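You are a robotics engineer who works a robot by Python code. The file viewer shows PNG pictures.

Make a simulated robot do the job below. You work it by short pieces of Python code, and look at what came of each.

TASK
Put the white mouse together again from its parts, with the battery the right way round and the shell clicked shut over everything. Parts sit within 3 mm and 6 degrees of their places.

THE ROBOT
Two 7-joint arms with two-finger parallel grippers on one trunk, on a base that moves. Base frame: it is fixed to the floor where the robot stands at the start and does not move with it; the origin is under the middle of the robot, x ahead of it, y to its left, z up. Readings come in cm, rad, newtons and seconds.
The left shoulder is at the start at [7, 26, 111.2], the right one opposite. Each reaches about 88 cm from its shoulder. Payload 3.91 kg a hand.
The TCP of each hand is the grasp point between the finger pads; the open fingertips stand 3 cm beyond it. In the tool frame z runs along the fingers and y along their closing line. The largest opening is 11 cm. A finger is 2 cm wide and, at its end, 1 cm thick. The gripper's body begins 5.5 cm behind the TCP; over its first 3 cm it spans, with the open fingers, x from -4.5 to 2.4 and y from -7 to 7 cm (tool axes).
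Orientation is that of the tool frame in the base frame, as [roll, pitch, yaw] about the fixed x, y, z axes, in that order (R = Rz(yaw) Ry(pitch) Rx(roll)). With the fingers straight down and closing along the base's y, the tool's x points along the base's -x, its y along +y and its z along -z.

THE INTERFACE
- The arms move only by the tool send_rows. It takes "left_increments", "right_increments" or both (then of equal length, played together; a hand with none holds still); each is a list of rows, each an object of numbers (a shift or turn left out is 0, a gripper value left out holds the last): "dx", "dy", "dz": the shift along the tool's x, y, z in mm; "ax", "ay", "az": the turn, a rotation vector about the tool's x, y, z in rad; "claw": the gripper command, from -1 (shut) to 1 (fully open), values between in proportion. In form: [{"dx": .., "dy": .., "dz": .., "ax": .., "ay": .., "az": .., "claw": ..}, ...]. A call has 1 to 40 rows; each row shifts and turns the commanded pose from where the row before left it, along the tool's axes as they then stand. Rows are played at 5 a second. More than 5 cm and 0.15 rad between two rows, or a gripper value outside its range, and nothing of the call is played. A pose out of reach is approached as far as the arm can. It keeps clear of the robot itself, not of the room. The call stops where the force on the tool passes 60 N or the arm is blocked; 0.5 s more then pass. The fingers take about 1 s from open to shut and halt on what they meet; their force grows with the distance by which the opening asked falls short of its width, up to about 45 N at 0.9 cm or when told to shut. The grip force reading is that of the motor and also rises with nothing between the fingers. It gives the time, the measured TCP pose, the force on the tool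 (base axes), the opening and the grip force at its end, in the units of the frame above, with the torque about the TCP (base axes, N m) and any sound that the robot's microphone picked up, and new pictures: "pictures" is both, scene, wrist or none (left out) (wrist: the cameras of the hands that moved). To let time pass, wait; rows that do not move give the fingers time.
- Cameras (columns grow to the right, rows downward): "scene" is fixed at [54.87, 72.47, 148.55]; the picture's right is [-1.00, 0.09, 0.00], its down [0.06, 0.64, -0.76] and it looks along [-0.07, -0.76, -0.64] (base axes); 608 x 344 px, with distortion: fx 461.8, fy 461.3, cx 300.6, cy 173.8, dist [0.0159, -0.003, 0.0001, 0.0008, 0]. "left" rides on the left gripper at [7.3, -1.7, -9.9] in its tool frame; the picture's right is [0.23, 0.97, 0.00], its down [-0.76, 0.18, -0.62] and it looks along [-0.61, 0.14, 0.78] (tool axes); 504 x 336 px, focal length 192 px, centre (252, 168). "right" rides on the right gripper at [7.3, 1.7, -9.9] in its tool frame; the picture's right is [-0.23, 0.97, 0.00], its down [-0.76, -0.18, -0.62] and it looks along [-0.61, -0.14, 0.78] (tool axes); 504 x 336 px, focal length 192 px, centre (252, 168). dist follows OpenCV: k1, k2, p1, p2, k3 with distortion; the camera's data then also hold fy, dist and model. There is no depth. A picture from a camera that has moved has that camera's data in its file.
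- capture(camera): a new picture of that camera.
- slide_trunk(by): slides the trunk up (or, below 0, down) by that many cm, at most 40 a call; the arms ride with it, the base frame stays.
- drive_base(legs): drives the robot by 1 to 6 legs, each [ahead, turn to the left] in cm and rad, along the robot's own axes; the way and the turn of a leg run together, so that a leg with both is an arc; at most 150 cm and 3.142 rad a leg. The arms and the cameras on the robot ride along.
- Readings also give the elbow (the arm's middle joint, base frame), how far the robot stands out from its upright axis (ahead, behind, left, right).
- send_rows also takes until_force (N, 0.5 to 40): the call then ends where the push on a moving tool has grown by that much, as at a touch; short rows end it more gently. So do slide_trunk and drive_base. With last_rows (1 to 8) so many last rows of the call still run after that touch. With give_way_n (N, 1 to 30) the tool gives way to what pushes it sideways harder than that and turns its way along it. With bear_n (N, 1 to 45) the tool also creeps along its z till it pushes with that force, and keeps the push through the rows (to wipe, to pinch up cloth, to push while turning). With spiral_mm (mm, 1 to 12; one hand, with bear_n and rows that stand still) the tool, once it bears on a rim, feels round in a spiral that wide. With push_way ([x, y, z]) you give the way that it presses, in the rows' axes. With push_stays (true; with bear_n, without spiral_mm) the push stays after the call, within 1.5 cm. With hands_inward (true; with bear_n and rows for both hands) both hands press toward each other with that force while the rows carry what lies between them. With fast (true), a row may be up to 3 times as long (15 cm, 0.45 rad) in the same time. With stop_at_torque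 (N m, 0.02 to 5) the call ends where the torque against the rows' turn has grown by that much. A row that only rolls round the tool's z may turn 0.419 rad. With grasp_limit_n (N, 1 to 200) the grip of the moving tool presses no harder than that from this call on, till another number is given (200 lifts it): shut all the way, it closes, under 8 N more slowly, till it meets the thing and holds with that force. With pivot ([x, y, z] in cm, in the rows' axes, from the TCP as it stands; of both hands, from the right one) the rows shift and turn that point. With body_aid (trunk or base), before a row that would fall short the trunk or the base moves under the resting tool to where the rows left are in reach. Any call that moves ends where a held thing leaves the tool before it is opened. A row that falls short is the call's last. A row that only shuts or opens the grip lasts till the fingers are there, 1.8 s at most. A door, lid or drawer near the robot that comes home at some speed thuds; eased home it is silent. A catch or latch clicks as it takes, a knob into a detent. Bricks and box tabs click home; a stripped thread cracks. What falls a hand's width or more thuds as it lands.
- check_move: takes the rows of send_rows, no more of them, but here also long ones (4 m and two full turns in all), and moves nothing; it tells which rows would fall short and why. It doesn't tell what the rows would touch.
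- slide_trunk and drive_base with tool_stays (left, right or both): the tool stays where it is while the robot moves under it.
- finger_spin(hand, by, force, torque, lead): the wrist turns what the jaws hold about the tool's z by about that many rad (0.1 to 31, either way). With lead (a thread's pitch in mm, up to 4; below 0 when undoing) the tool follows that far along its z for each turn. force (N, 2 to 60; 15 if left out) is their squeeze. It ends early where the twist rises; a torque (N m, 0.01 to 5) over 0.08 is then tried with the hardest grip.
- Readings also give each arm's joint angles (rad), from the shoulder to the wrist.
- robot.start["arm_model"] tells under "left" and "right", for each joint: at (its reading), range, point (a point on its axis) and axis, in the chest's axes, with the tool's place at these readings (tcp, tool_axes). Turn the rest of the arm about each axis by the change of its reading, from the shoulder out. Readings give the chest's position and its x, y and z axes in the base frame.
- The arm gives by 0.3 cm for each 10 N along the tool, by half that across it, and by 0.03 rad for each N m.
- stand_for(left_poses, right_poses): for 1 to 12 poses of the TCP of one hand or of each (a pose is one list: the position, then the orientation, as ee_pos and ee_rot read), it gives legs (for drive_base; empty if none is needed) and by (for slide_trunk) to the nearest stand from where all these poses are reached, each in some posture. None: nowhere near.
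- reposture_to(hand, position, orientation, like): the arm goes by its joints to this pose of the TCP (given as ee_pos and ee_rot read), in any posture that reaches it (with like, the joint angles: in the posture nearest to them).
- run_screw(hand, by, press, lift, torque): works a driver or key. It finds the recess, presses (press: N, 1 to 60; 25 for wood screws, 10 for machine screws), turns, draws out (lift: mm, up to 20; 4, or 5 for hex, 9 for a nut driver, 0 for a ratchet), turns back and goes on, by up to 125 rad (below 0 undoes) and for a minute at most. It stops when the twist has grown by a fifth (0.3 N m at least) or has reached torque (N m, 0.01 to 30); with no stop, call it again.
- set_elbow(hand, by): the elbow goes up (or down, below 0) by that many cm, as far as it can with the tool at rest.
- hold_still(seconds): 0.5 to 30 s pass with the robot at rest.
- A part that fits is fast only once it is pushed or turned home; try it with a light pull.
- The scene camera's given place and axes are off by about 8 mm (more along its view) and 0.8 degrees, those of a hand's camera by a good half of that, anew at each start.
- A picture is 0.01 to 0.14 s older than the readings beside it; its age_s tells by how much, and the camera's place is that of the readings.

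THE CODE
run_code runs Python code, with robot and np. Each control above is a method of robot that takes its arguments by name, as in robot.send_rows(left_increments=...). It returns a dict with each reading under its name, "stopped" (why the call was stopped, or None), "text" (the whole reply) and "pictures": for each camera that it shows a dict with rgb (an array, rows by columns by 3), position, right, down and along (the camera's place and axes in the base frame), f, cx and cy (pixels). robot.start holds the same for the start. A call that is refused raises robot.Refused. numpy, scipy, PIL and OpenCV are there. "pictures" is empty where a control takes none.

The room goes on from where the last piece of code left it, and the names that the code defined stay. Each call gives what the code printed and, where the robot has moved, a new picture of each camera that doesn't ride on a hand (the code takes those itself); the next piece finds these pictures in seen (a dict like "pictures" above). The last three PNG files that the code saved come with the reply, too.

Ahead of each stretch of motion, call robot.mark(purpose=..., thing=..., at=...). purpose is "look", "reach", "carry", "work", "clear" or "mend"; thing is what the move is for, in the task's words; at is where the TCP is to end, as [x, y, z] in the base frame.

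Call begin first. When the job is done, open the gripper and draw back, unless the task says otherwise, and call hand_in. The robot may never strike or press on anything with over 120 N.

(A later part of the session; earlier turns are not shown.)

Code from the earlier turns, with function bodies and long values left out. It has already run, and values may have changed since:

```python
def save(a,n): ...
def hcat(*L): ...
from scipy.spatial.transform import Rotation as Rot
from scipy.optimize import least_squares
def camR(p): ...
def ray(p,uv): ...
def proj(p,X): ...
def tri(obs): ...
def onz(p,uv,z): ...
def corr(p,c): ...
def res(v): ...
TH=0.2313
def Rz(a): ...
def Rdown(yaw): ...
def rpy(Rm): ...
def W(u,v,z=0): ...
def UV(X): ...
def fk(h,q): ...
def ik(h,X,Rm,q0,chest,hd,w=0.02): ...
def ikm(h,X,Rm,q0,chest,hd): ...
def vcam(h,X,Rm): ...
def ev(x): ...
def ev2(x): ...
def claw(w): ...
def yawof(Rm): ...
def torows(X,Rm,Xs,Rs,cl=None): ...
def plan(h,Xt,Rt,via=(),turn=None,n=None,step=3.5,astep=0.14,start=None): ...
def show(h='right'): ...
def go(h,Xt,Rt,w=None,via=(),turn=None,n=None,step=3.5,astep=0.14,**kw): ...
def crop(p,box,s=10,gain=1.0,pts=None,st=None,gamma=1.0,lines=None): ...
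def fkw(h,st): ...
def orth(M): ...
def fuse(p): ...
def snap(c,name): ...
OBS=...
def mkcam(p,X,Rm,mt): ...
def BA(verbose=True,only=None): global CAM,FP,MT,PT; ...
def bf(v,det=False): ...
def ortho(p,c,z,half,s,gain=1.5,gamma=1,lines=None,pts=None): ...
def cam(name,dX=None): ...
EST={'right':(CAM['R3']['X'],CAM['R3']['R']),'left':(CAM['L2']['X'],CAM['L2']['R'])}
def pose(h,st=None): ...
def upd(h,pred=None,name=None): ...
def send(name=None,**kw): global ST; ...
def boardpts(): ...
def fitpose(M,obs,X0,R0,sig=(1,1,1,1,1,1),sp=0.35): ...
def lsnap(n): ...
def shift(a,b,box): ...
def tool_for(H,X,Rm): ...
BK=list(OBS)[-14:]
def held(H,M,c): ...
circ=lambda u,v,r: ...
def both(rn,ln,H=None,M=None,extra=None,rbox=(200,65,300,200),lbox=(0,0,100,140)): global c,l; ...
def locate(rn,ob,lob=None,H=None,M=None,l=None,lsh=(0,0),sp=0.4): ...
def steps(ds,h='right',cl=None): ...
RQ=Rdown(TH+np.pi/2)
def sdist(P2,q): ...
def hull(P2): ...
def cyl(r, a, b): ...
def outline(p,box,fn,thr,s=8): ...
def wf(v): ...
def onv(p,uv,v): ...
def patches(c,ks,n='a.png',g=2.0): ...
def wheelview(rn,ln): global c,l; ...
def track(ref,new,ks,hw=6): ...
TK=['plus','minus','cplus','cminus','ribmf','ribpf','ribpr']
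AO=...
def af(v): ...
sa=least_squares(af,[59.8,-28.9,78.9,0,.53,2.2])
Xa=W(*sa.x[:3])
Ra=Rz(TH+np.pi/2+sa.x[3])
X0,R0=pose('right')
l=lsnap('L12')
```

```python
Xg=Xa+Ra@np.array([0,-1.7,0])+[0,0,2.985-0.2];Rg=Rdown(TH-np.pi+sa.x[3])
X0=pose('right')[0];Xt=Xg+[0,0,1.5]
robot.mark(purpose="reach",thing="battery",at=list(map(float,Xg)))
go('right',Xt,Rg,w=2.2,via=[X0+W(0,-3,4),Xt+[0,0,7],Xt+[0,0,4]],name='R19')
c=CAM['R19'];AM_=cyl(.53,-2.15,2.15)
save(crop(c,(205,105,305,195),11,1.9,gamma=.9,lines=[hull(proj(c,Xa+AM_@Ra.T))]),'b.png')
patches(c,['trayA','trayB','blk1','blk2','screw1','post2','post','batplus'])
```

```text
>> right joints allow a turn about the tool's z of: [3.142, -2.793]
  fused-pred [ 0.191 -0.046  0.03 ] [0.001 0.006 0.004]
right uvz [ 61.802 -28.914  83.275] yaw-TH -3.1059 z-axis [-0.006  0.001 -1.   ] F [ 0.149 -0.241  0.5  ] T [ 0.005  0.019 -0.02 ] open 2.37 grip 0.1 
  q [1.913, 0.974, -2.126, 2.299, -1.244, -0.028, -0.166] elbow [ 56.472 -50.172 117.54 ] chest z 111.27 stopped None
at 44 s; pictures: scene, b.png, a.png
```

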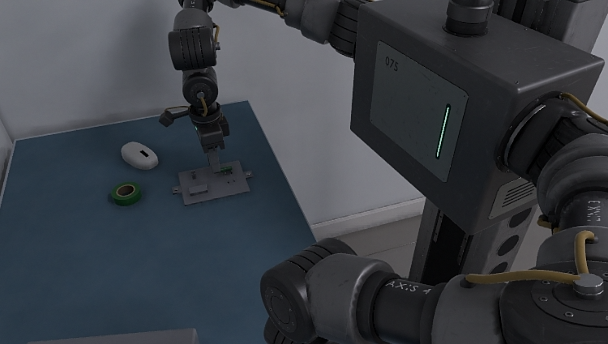

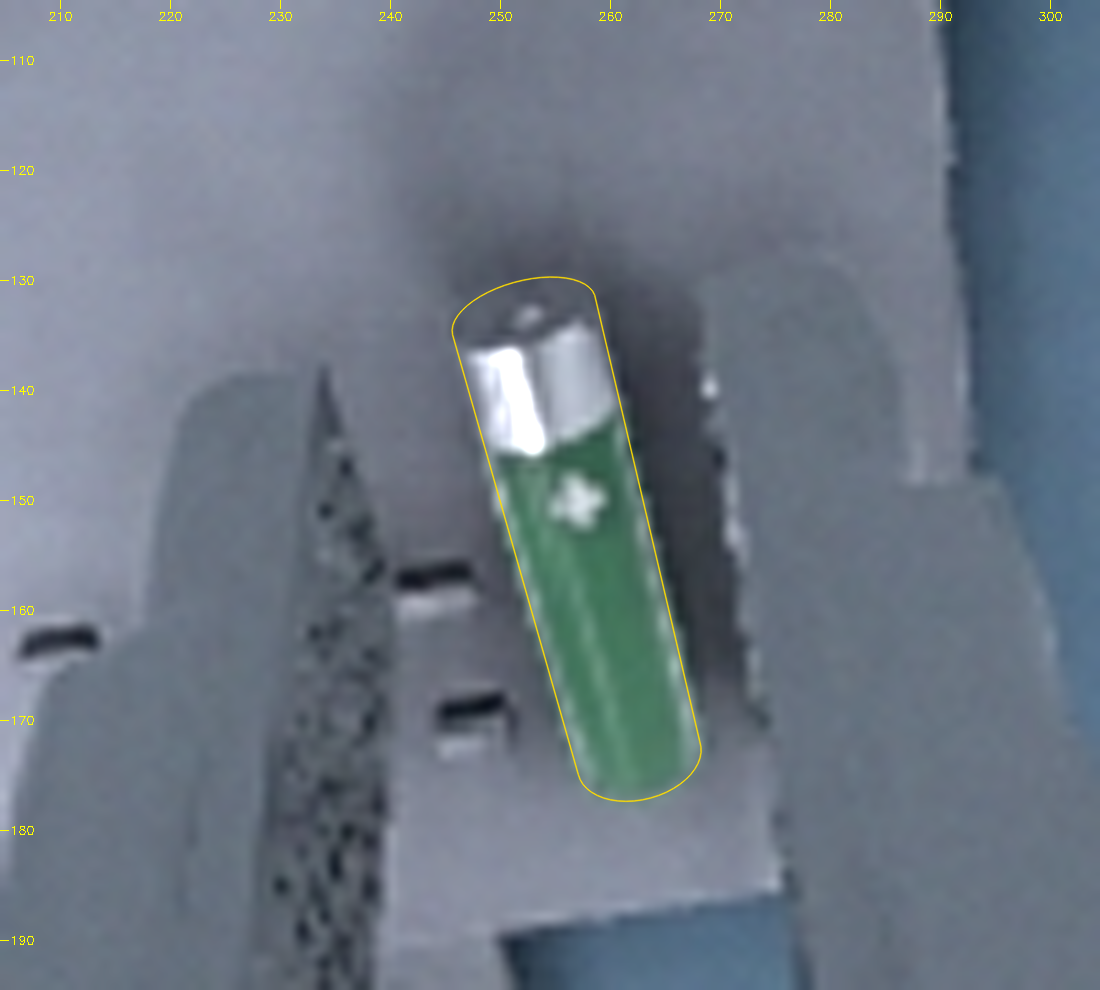

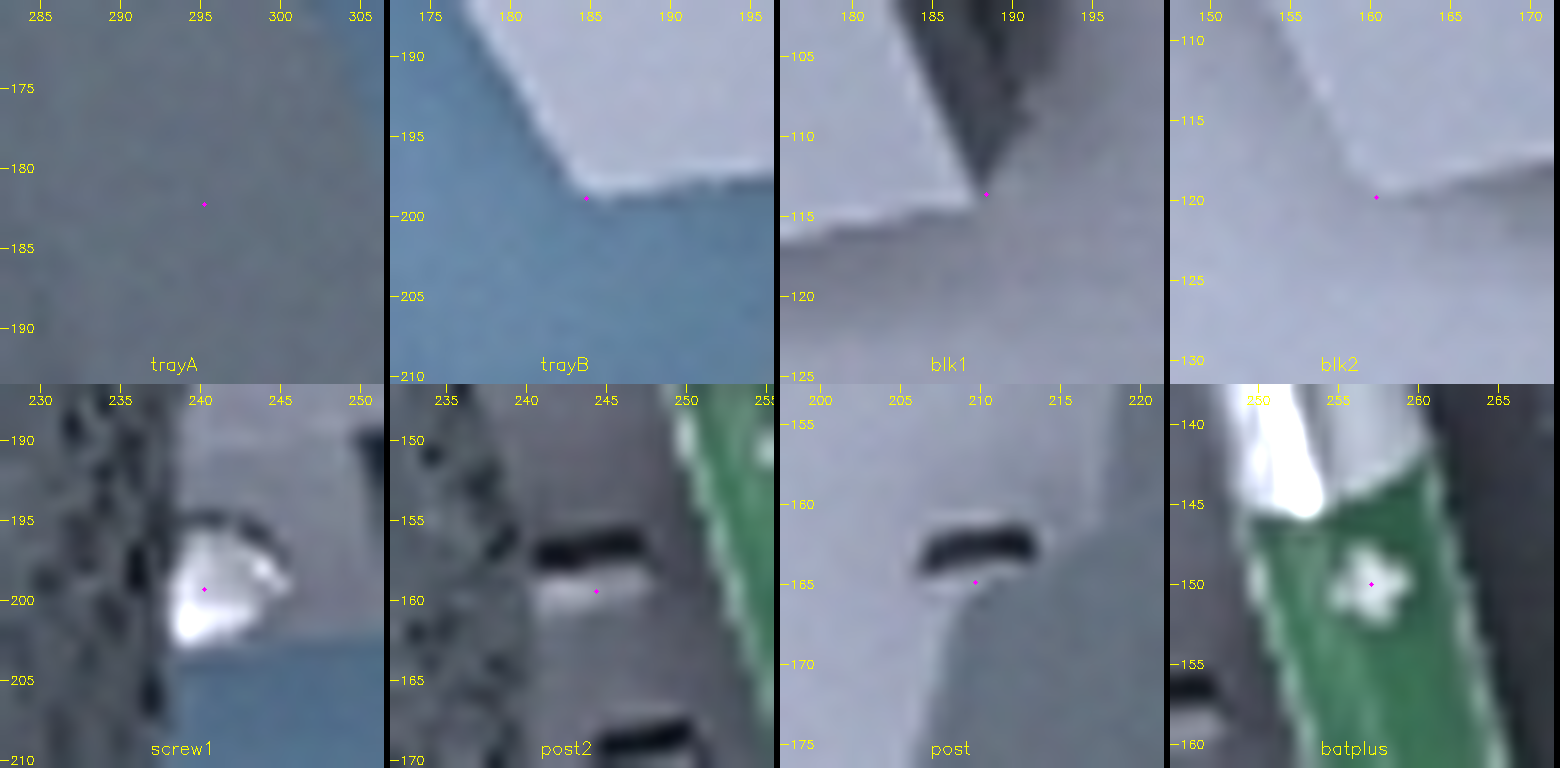

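```python
Xg[2]=81.70
Xs,Rs=plan('right',Xg,Rg,via=[Xg+[0,0,0.9]],step=0.6)
rows=torows(*pose('right'),Xs,Rs)+[{},dict(claw=-1),dict(claw=-1)]
send(right_increments=rows,grasp_limit_n=15,name='R20')
c=CAM['R20']
save(crop(c,(205,105,305,195),11,1.9,gamma=.9,lines=[hull(proj(c,Xa+AM_@Ra.T))]),'b.png')
patches(c,['trayD','trayB','blk1','blk2','blk3','blk4','post','batplus'])
```

```text
>> left_mean force: [0.04, 0.13, -0.15]
>> right_mean force: [-0.07, -0.05, 0.02]
>> right joints allow a turn about the tool's z of: [3.142, -2.793]
  fused-pred [-0.052  0.016 -0.034] [-0.002 -0.003  0.002]
right uvz [ 61.56  -28.852  81.666] yaw-TH -3.1073 z-axis [ 0.003 -0.002 -1.   ] F [-0.183  0.968 -0.7  ] T [-0.002 -0.01  -0.01 ] open 0.97 grip 25.1 
  q [1.866, 0.969, -2.133, 2.297, -1.225, -0.086, -0.164] elbow [ 57.044 -50.317 116.55 ] chest z 111.27 stopped None
at 47 s; pictures: scene, b.png, a.png
```

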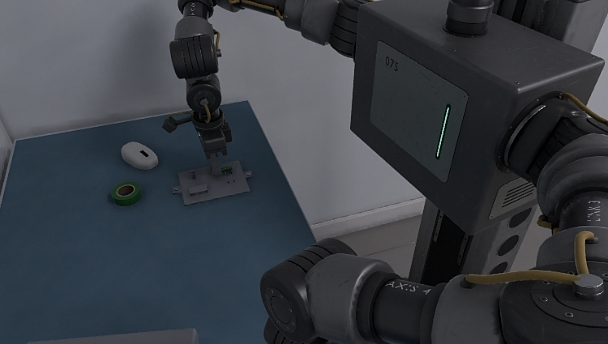

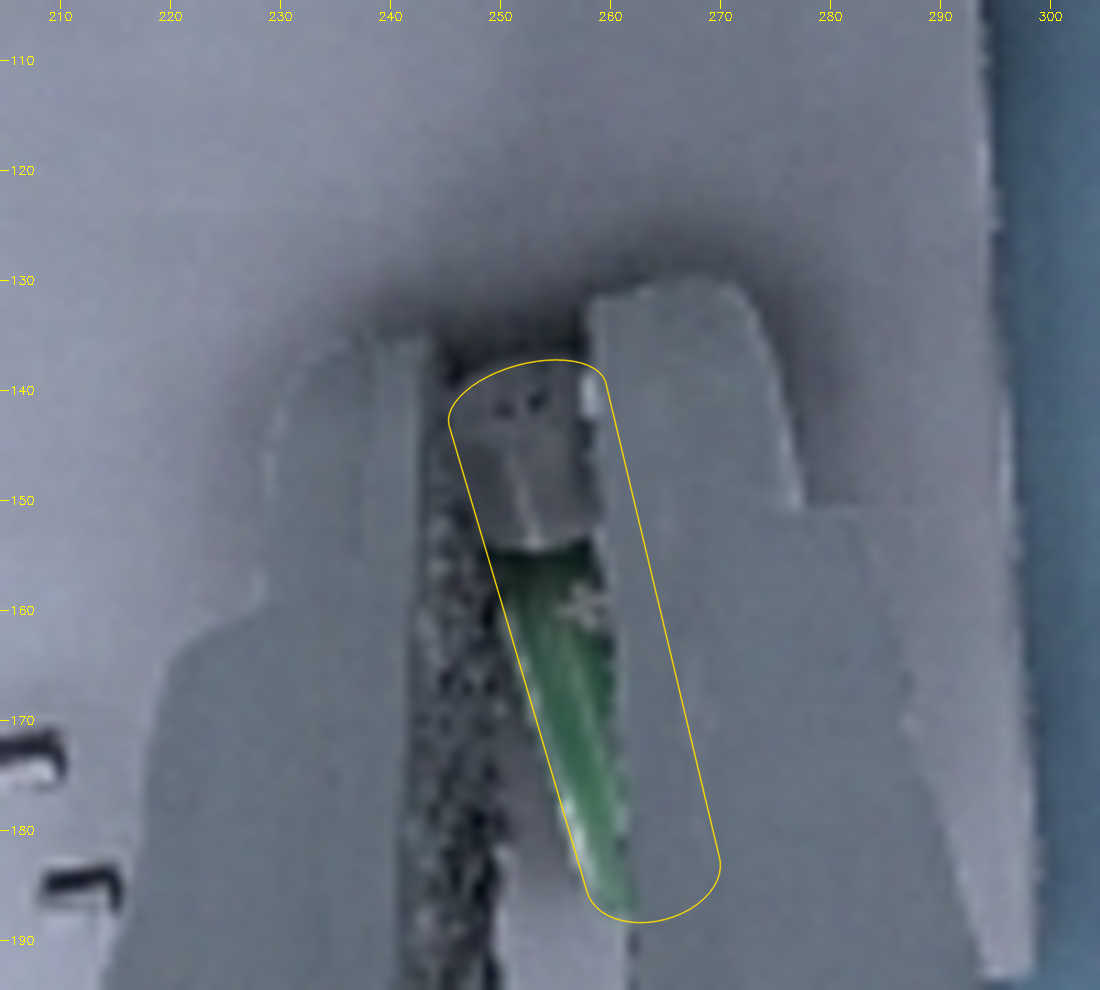

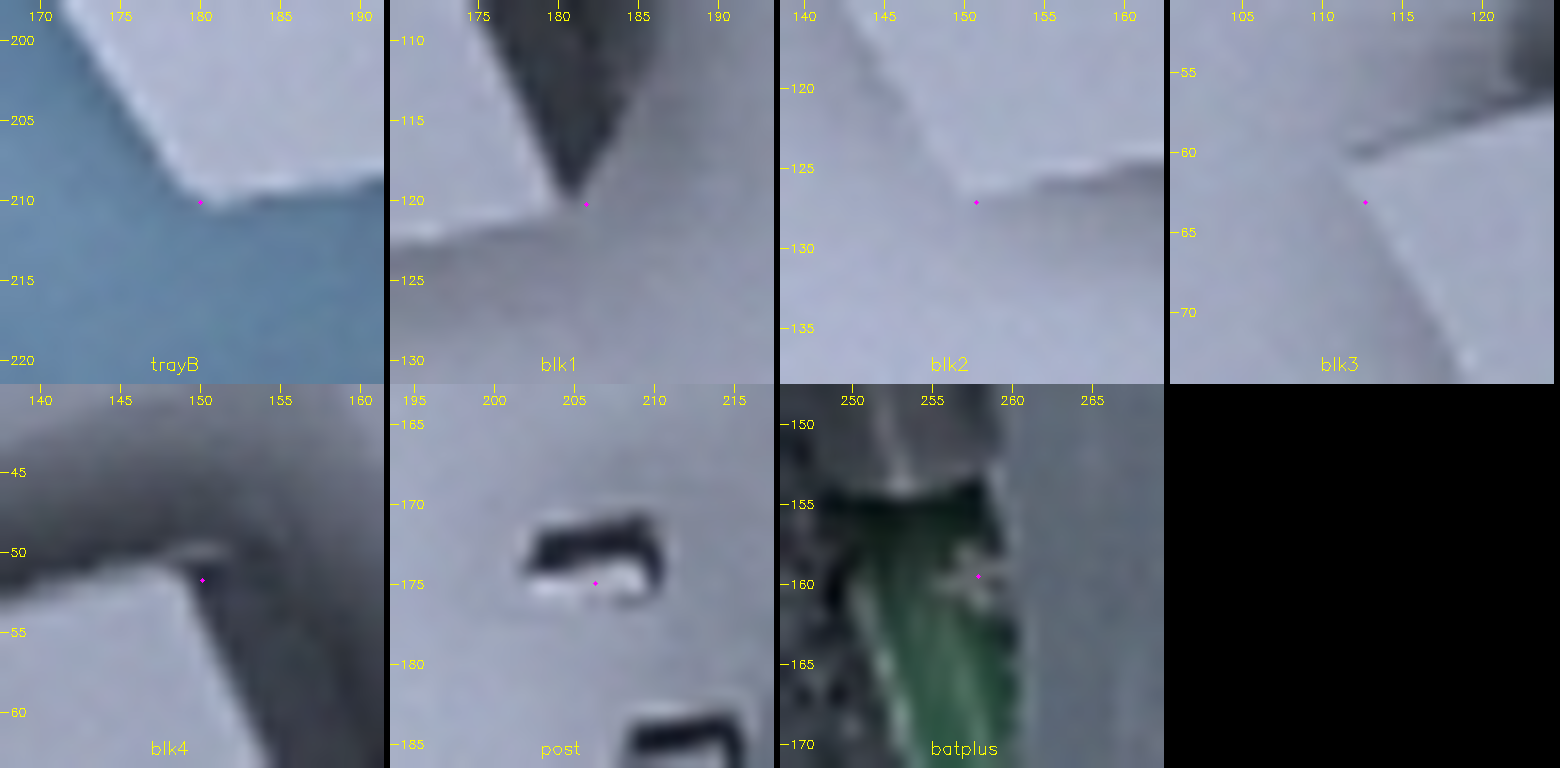

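```python
Ha=(c['R'].T@(Xa-c['X']),RQ.T@Rz(TH));print(Ha[0],Rot.from_matrix(Ha[1].T@c['R'].T@Ra).as_rotvec());Ha[0][1]=0
X0,R0=pose('right');Xt,Rt=tool_for(Ha,W(52.29,13.33,80.4),Rz(TH-0.001))
robot.mark(purpose="carry",thing="battery",at=list(map(float,Xt-[0,0,1.4])))
X1=[X0+[0,0,z] for z in(0.3,1.0)]
Xs,Rs=plan('right',Xt,Rt,via=[X1[-1]+[0,0,7],Xt+[0,0,8],Xt+[0,0,5]],start=(X1[-1],R0),turn=-1.6)
send(right_increments=torows(X0,R0,X1+Xs,[R0]*2+Rs),name='R21')
def partview(rn,ln,H,Ms,rbox=(150,95,310,215),lbox=(0,0,100,140),ls=8):
    global c,l
    c=CAM[rn];l=lsnap(ln);pts=np.array([PT[k] for k in BK]);ms=[c['X']+(H[0]+m@H[1].T)@c['R'].T for m in Ms]
    print('part',UV(c['X']+c['R']@H[0]),Rot.from_matrix(Rz(-TH)@c['R']@H[1]).as_euler('xyz'))
    try: print('left shift px',shift(CAM['L7'],l,(54,100,96,140)))
    except Exception: pass
    save(hcat(crop(c,rbox,7,1.9,pts=proj(c,pts),lines=[hull(proj(c,m)) for m in ms]),crop(l,lbox,ls,1.8,pts=proj(l,pts),lines=[hull(proj(l,m)) for m in ms])),'a.png')
partview('R21','L13',Ha,[AM_])
save(crop(l,(0,15,95,80),16,1.7),'b.png')
```

```text
[-1.658  0.008  2.702] [ 0.003 -0.002 -0.002]
>> right joints allow a turn about the tool's z of: [0.698, -3.84]
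  fused-pred [-0.08   0.102 -0.013] [ 0.001  0.    -0.005]
right uvz [52.208 11.774 83.089] yaw-TH 1.5652 z-axis [-0.     0.001 -1.   ] F [-1.099  0.567  0.7  ] T [-0.014 -0.017  0.02 ] open 0.97 grip 24.6 
  q [1.806, -0.222, -1.887, 1.883, -1.152, 0.11, 2.269] elbow [ 62.118  -7.747 118.9  ] chest z 111.28 stopped None
left shift [-0.01  0.04 -0.02]
part [52.216 13.433 80.388] [ 0.001  0.    -0.006]
at 51 s; pictures: scene, a.png, b.png
```

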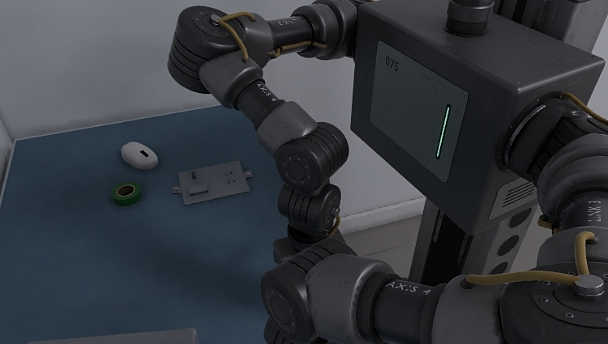

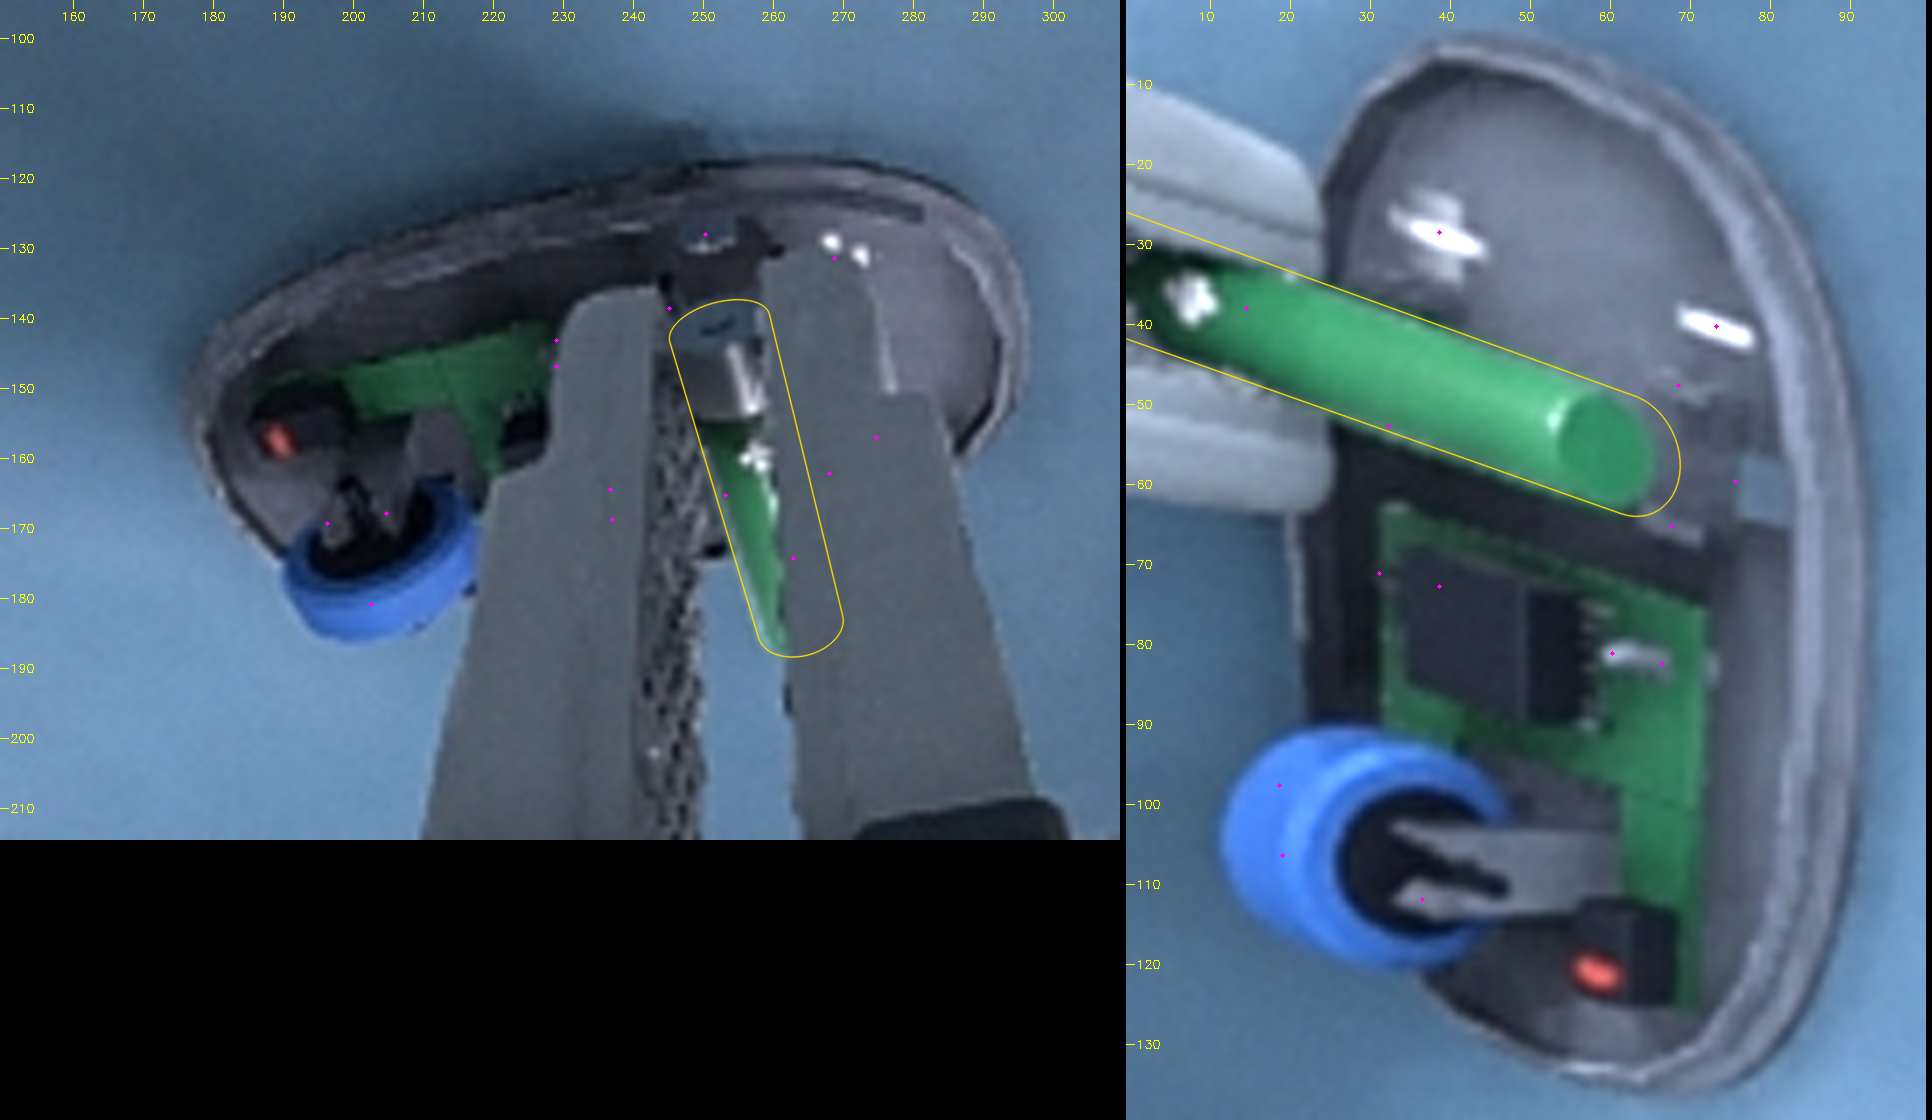

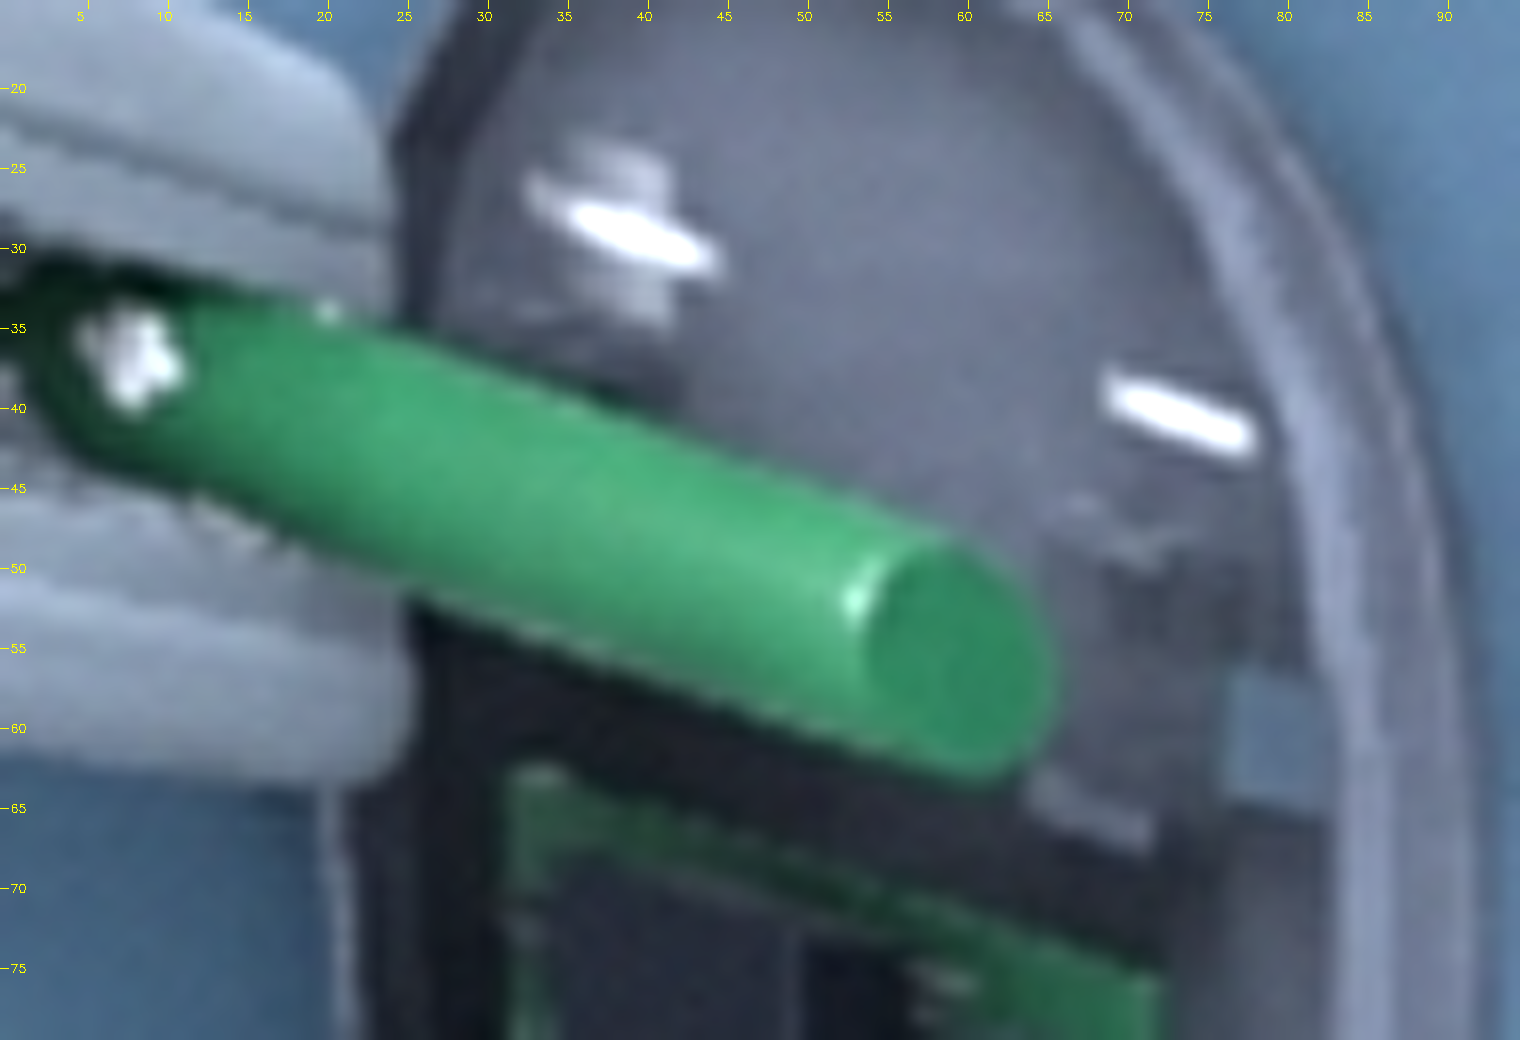

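```python
E=EST['right']
c18=locate('R18',track('R14','R18',TK))
for k,uv,z in [('t_red',(237.7,114.7),79.33),('t_front',(225,120),78.45),('t_rim1',(243,97),78.35),('t_rear',(336,84),78.35),('t_rear2',(338,104),78.5),('t_wheel',(243,135),81.0),('t_fork',(248,124),80.5)]: PT[k]=onz(c18,uv,z);OBS[k]={'R18':uv}
print(UV(tri([(c18,(237.7,114.7)),(CAM['L8'],(27.8,111.5))])[0]))
ob=track('R18','R21',['t_red','t_front','t_rear','t_fork','cplus'])
AP={'m':np.array([0,2.15,0])}
c=locate('R21',ob)
print(UV(held(Ha,AP,c)),proj(l,held(Ha,AP,c)))
for z in (80.35,80.45,80.55): print(UV(onz(l,(59.3,55.8),z)))
print(shift(CAM['L12'],l,(60,20,96,45)),shift(CAM['L2'],l,(60,20,96,45)))
tc=mkcam({},c['X'],c['R'],MT['right'])
fp=np.array([c['X']+c['R']@np.array([a*.965,b*.53,2.985]) for a in(1,-1) for b in(1,-1)]);print(proj(l,fp))
partview('R21','L13',Ha,[AM_])
save(hcat(crop(CAM['R20'],(235,120,280,195),12,2.3),crop(c,(235,120,280,195),12,2.3,pts=proj(c,np.array([PT['cplus'],PT['plus']])))),'b.png')
```

```text
plus [-1.113  1.646  0.979]; minus [-1.129  1.25   0.987]; cplus [-1.427  1.992  0.949]; cminus [-0.655  1.247  0.964]; ribmf [-0.977  2.013  0.963]; ribpf [-0.84   1.395  0.951]; ribpr [-1.015  1.452  0.966]; 
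located [56.706 13.375 85.321] delta [-0.074 -0.133  0.019] res [ 0.9  0.3 -0.1 -0.  -0.3 -0.7 -0.6  0.6  0.4 -0.9 -0.3  0.3  0.3 -0.1]
[57.719 11.983 79.4  ]
t_red [0.131 1.169 0.813]; t_front [ 2.283 -0.467  0.873]; t_rear [-3.107 -0.534  0.437]; cplus [10.844 17.008  0.225]; 
located [52.377 11.743 83.129] delta [ 0.169 -0.031  0.04 ] res [-0.5  0.2]
[[52.399 15.552 80.43 ]] [[61.399 58.581]]
[52.265 15.329 80.35 ]
[52.255 15.418 80.45 ]
[52.245 15.507 80.55 ]
[-0.029 -0.108  0.929] [0.078 0.163 0.913]
[[-3.56  27.163]
 [-2.488 43.   ]
 [24.811 37.391]
 [25.234 52.769]]
left shift [-0.01  0.04 -0.02]
part [52.387 13.402 80.428] [ 0.001 -0.    -0.006]
at 51 s; pictures: a.png, b.png
```

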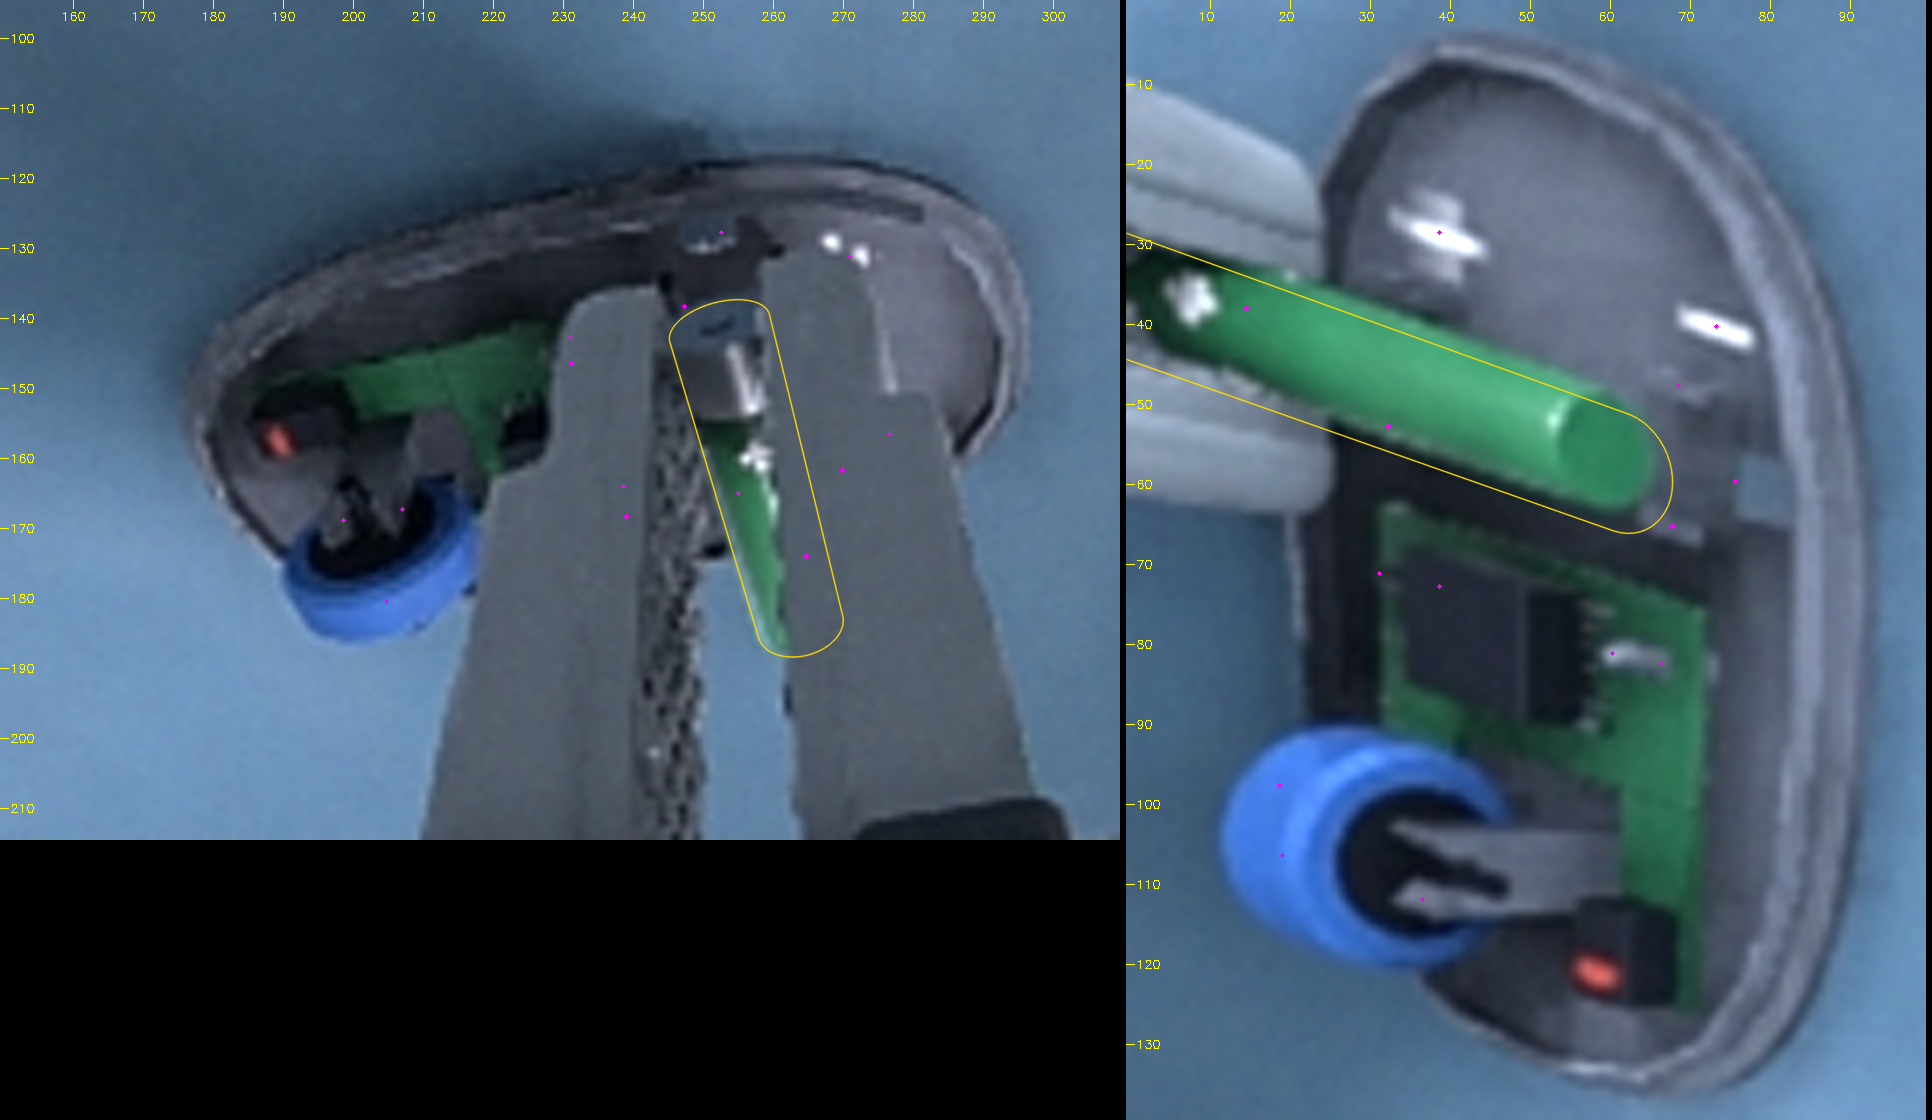

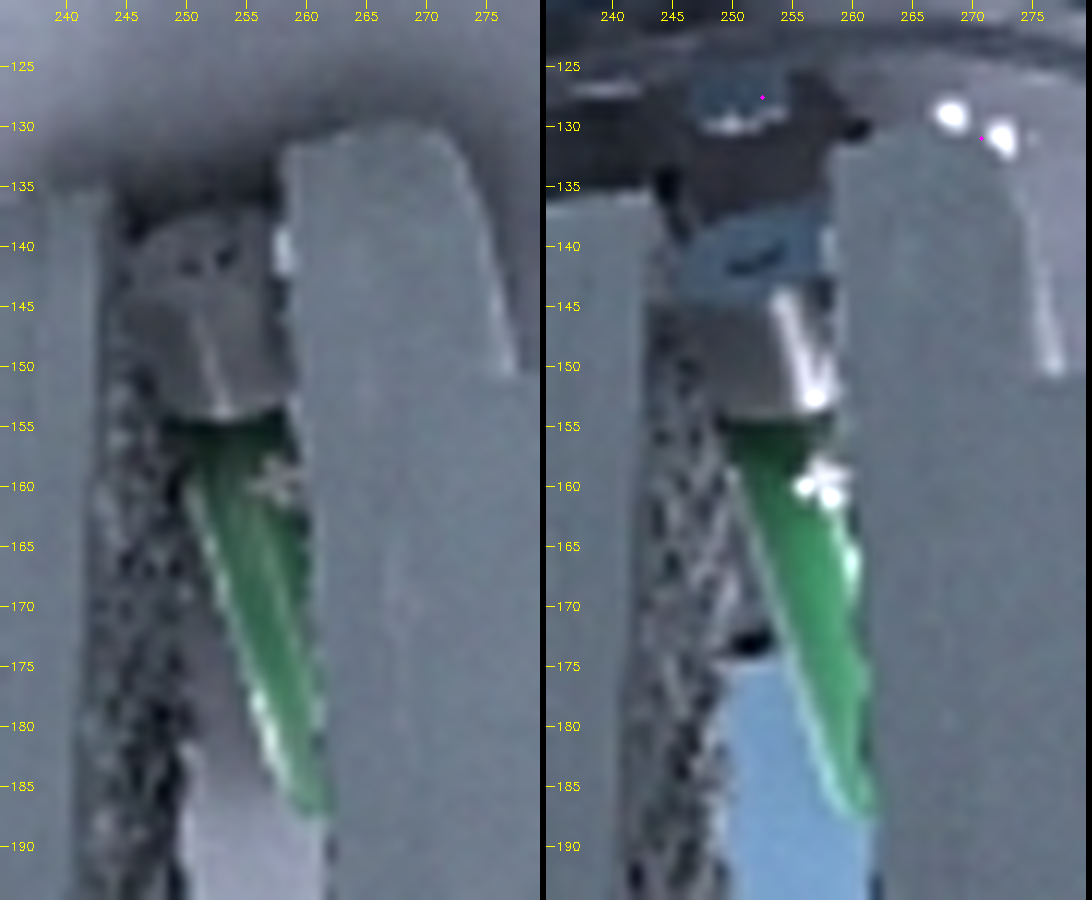

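```python
PT['t_red']=onz(c18,(237.7,114.7),79.38)
FM={'f1':np.array([-.965,.53,2.985]),'f2':np.array([-.965,-.53,2.985])};HI=(np.zeros(3),np.eye(3))
c=locate('R21',{'t_red':(189.4,157.4),'plus':(268.5,131.8),'forkmf':(196.8,170),'cplus':(250.7,128.6)},{'f1':(24.6,35.3),'f2':(25,50.7)},HI,FM,l,(0.08,0.2))
# slide the held battery along the right camera's ray until the left camera agrees
o,d=c['position'],None
m0=held(Ha,{'m':np.array([0,2.13,0])},c)[0];Xm,e=tri([(c,proj(c,m0)[0]),(l,np.array((59.3,55.8))-[.08,.2])]);print(UV(m0),UV(Xm),e)
Ha=(Ha[0]+c['R'].T@(Xm-m0)*[1,0,1],Ha[1]);Xc=UV(c['X']+c['R']@Ha[0]);print(Ha[0],Xc)
d=np.array([52.255,13.245,79.85])-Xc;d[0]=0.5*(d[0]+52.255-UV(Xm)[0]);print(d)
assert np.abs(d[:2]).max()<0.15
send(right_increments=steps([d*[.7,.7,.4],d*[.3,.3,.6]]),until_force=2.5,name='R22')
partview('R22','L14',Ha,[cyl(.525,-2.13,2.13)])
save(hcat(crop(l,(15,25,95,80),14,1.7),crop(c,(235,120,280,165),16,2.3)),'b.png')
```

```text
located [52.218 11.706 83.098] delta [ 0.01  -0.068  0.009] res [ 0.1 -1.3  1.   0.6 -0.2 -0.3 -0.4  0.3  0.2 -0.3  0.2 -0.2]
[52.239 15.495 80.399] [52.235 15.43  80.469] [[-0.1, 0.0], [0.0, -0.1]]
[-1.593  0.     2.631] [52.225 13.3   80.468]
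[ 0.025 -0.055 -0.618]
>> right joints allow a turn about the tool's z of: [0.698, -3.665]
  fused-pred [0.11  0.026 0.13 ] [ 0.001 -0.001  0.002]
right uvz [52.352 11.677 82.61 ] yaw-TH 1.5668 z-axis [ 0.     0.002 -1.   ] F [-0.017 -0.51  -0.2  ] T [-0.029  0.007 -0.02 ] open 0.97 grip 24.4 
  q [1.798, -0.222, -1.895, 1.88, -1.148, 0.099, 2.262] elbow [ 62.215  -7.728 118.31 ] chest z 111.28 stopped None
left shift [ 0.01  0.02 -0.02]
part [52.36  13.275 79.982] [ 0.002 -0.    -0.004]
at 52 s; pictures: scene, a.png, b.png
```

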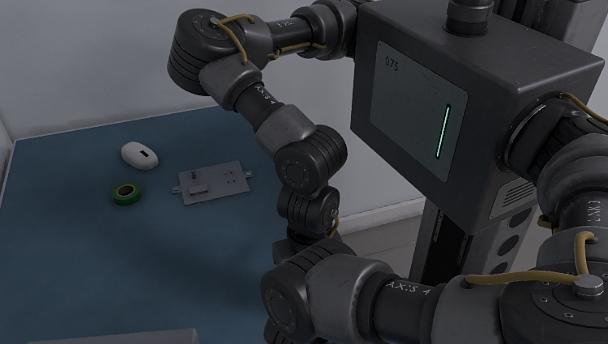

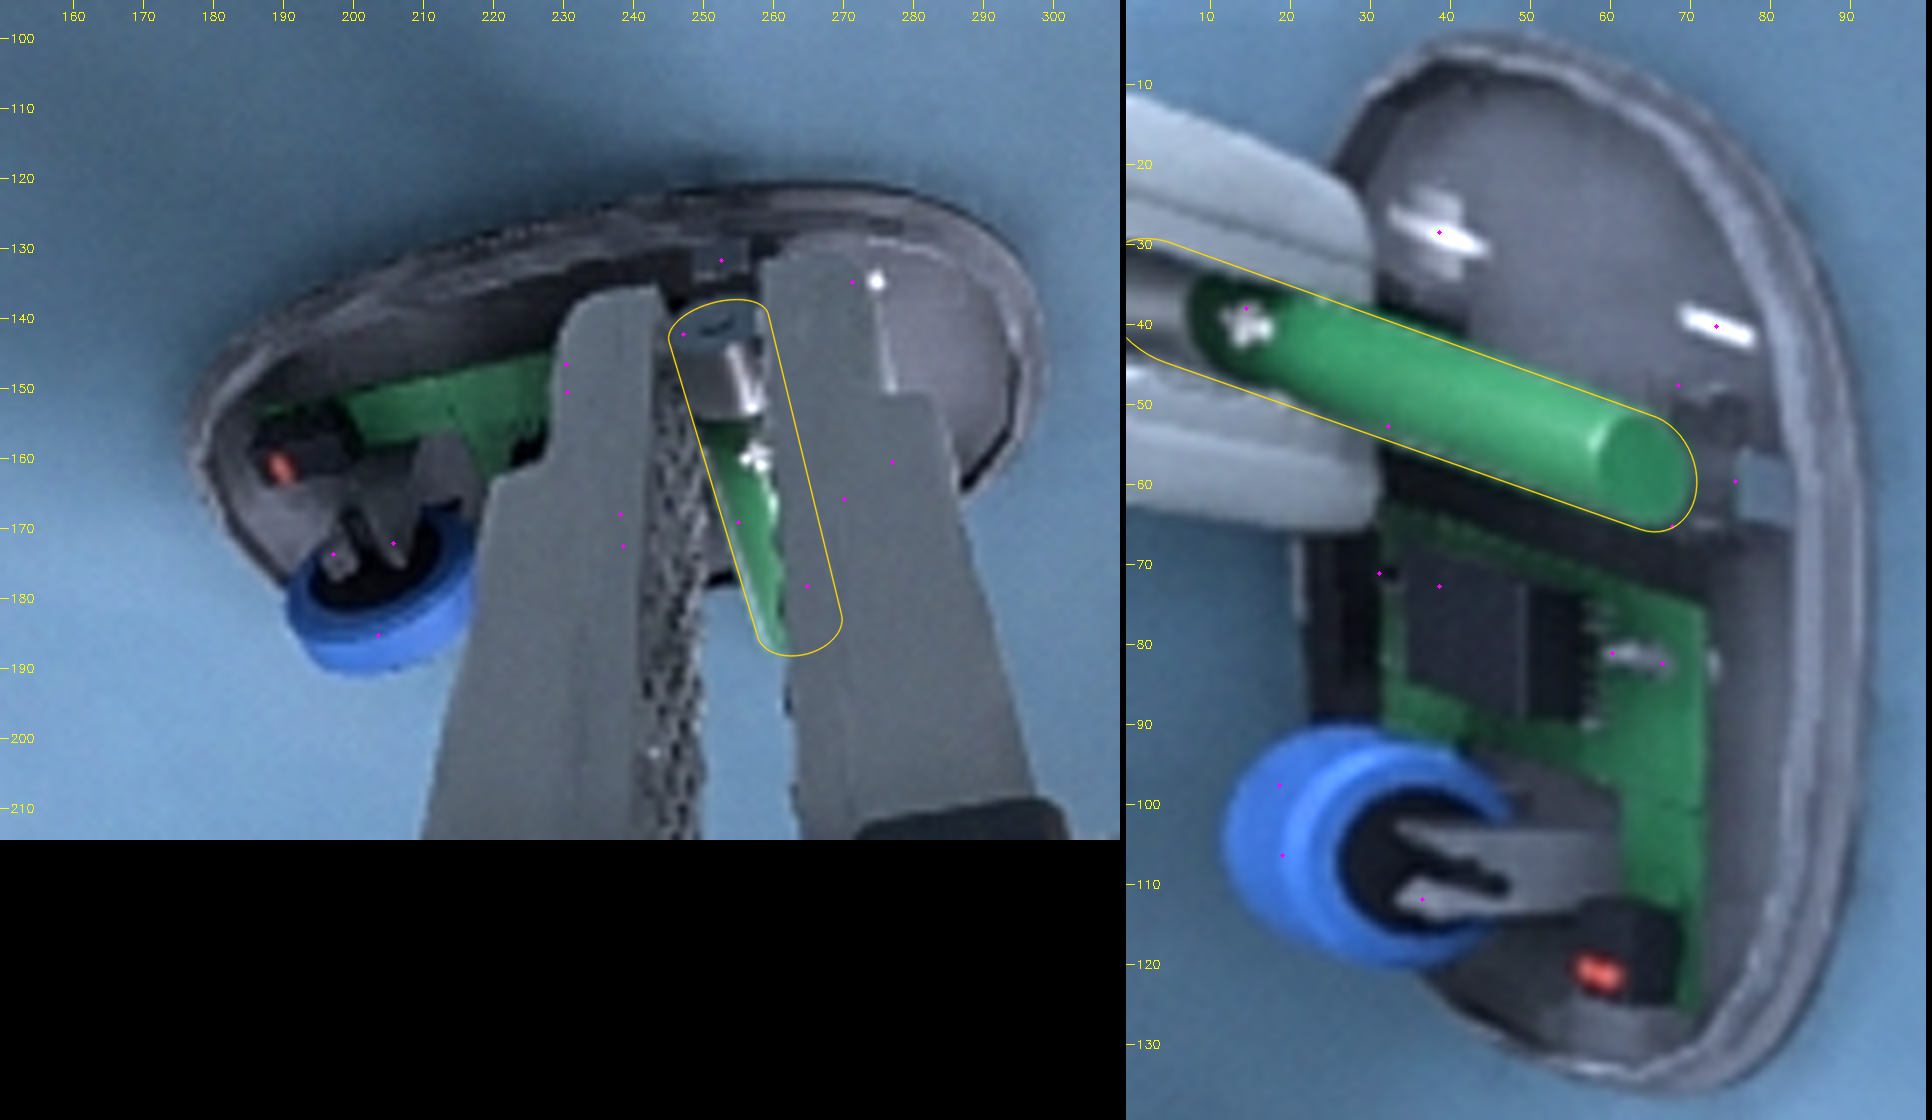

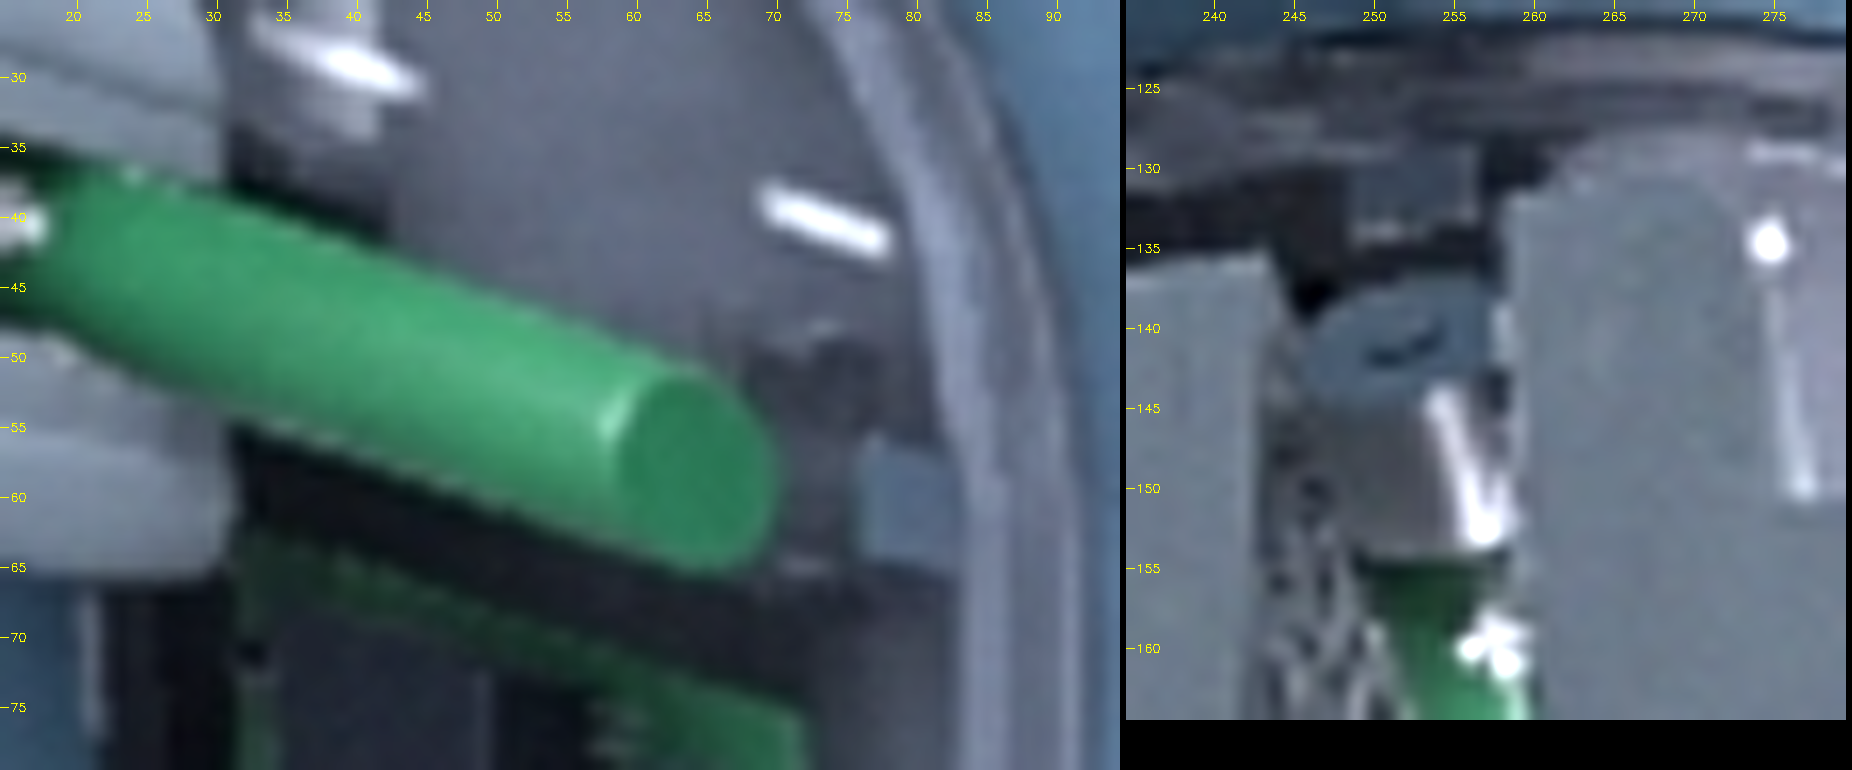

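```python
AP={'m':np.array([0,2.13,0])}
c=locate('R22',{'t_red':(189.9,161.4),'plus':(270.6,135.7),'forkmf':(197.5,174.3),'cplus':(252.4,132.7)},{'m':(64.2,58.2)},Ha,AP,l,(0.08,0.1))
Xc=UV(c['X']+c['R']@Ha[0]);print(Xc)
d=np.array([52.26,13.245,Xc[2]-0.12])-Xc;print(d);assert np.abs(d[:2]).max()<0.15
send(right_increments=steps([d,(0,0,-0.15),(0,0,-0.15)]+[(0,0,-0.1)]*8),until_force=3,name='R23')
partview('R23','L15',Ha,[cyl(.525,-2.13,2.13)])
save(hcat(crop(l,(5,25,95,80),13,1.7),crop(c,(235,120,280,165),16,2.3)),'b.png')
```

```text
located [52.333 11.604 82.601] delta [-0.019 -0.073 -0.01 ] res [-0.4 -1.1  1.2  0.1 -0.7  0.5  0.1 -0.2 -0.3 -0. ]
[52.341 13.201 79.973]
[-0.081  0.044 -0.12 ]
>> right joints allow a turn about the tool's z of: [0.698, -3.665]
>> stopped in row 8 (right hand): the force on the tool changed by as much as was asked; the commanded pose now lies on the row's line, as far along as the tool got
  fused-pred [0.055 0.051 0.452] [-0.    -0.001  0.001]
right uvz [52.308 11.698 81.833] yaw-TH 1.5677 z-axis [ 0.001  0.001 -1.   ] F [-0.43  -0.515  0.7  ] T [ 0.002  0.01  -0.02 ] open 0.97 grip 25.4 
  q [1.794, -0.23, -1.92, 1.874, -1.126, 0.091, 2.262] elbow [ 61.933  -7.662 118.28 ] chest z 111.22 stopped stopped in row 8 (right hand): the force on the tool changed by as much as was asked; the commanded pose now lies on the row's line, as far along as the tool got
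left shift [ 0.    0.02 -0.03]
part [52.315 13.295 79.204] [ 0.001 -0.001 -0.003]
at 54 s; pictures: scene, a.png, b.png
```

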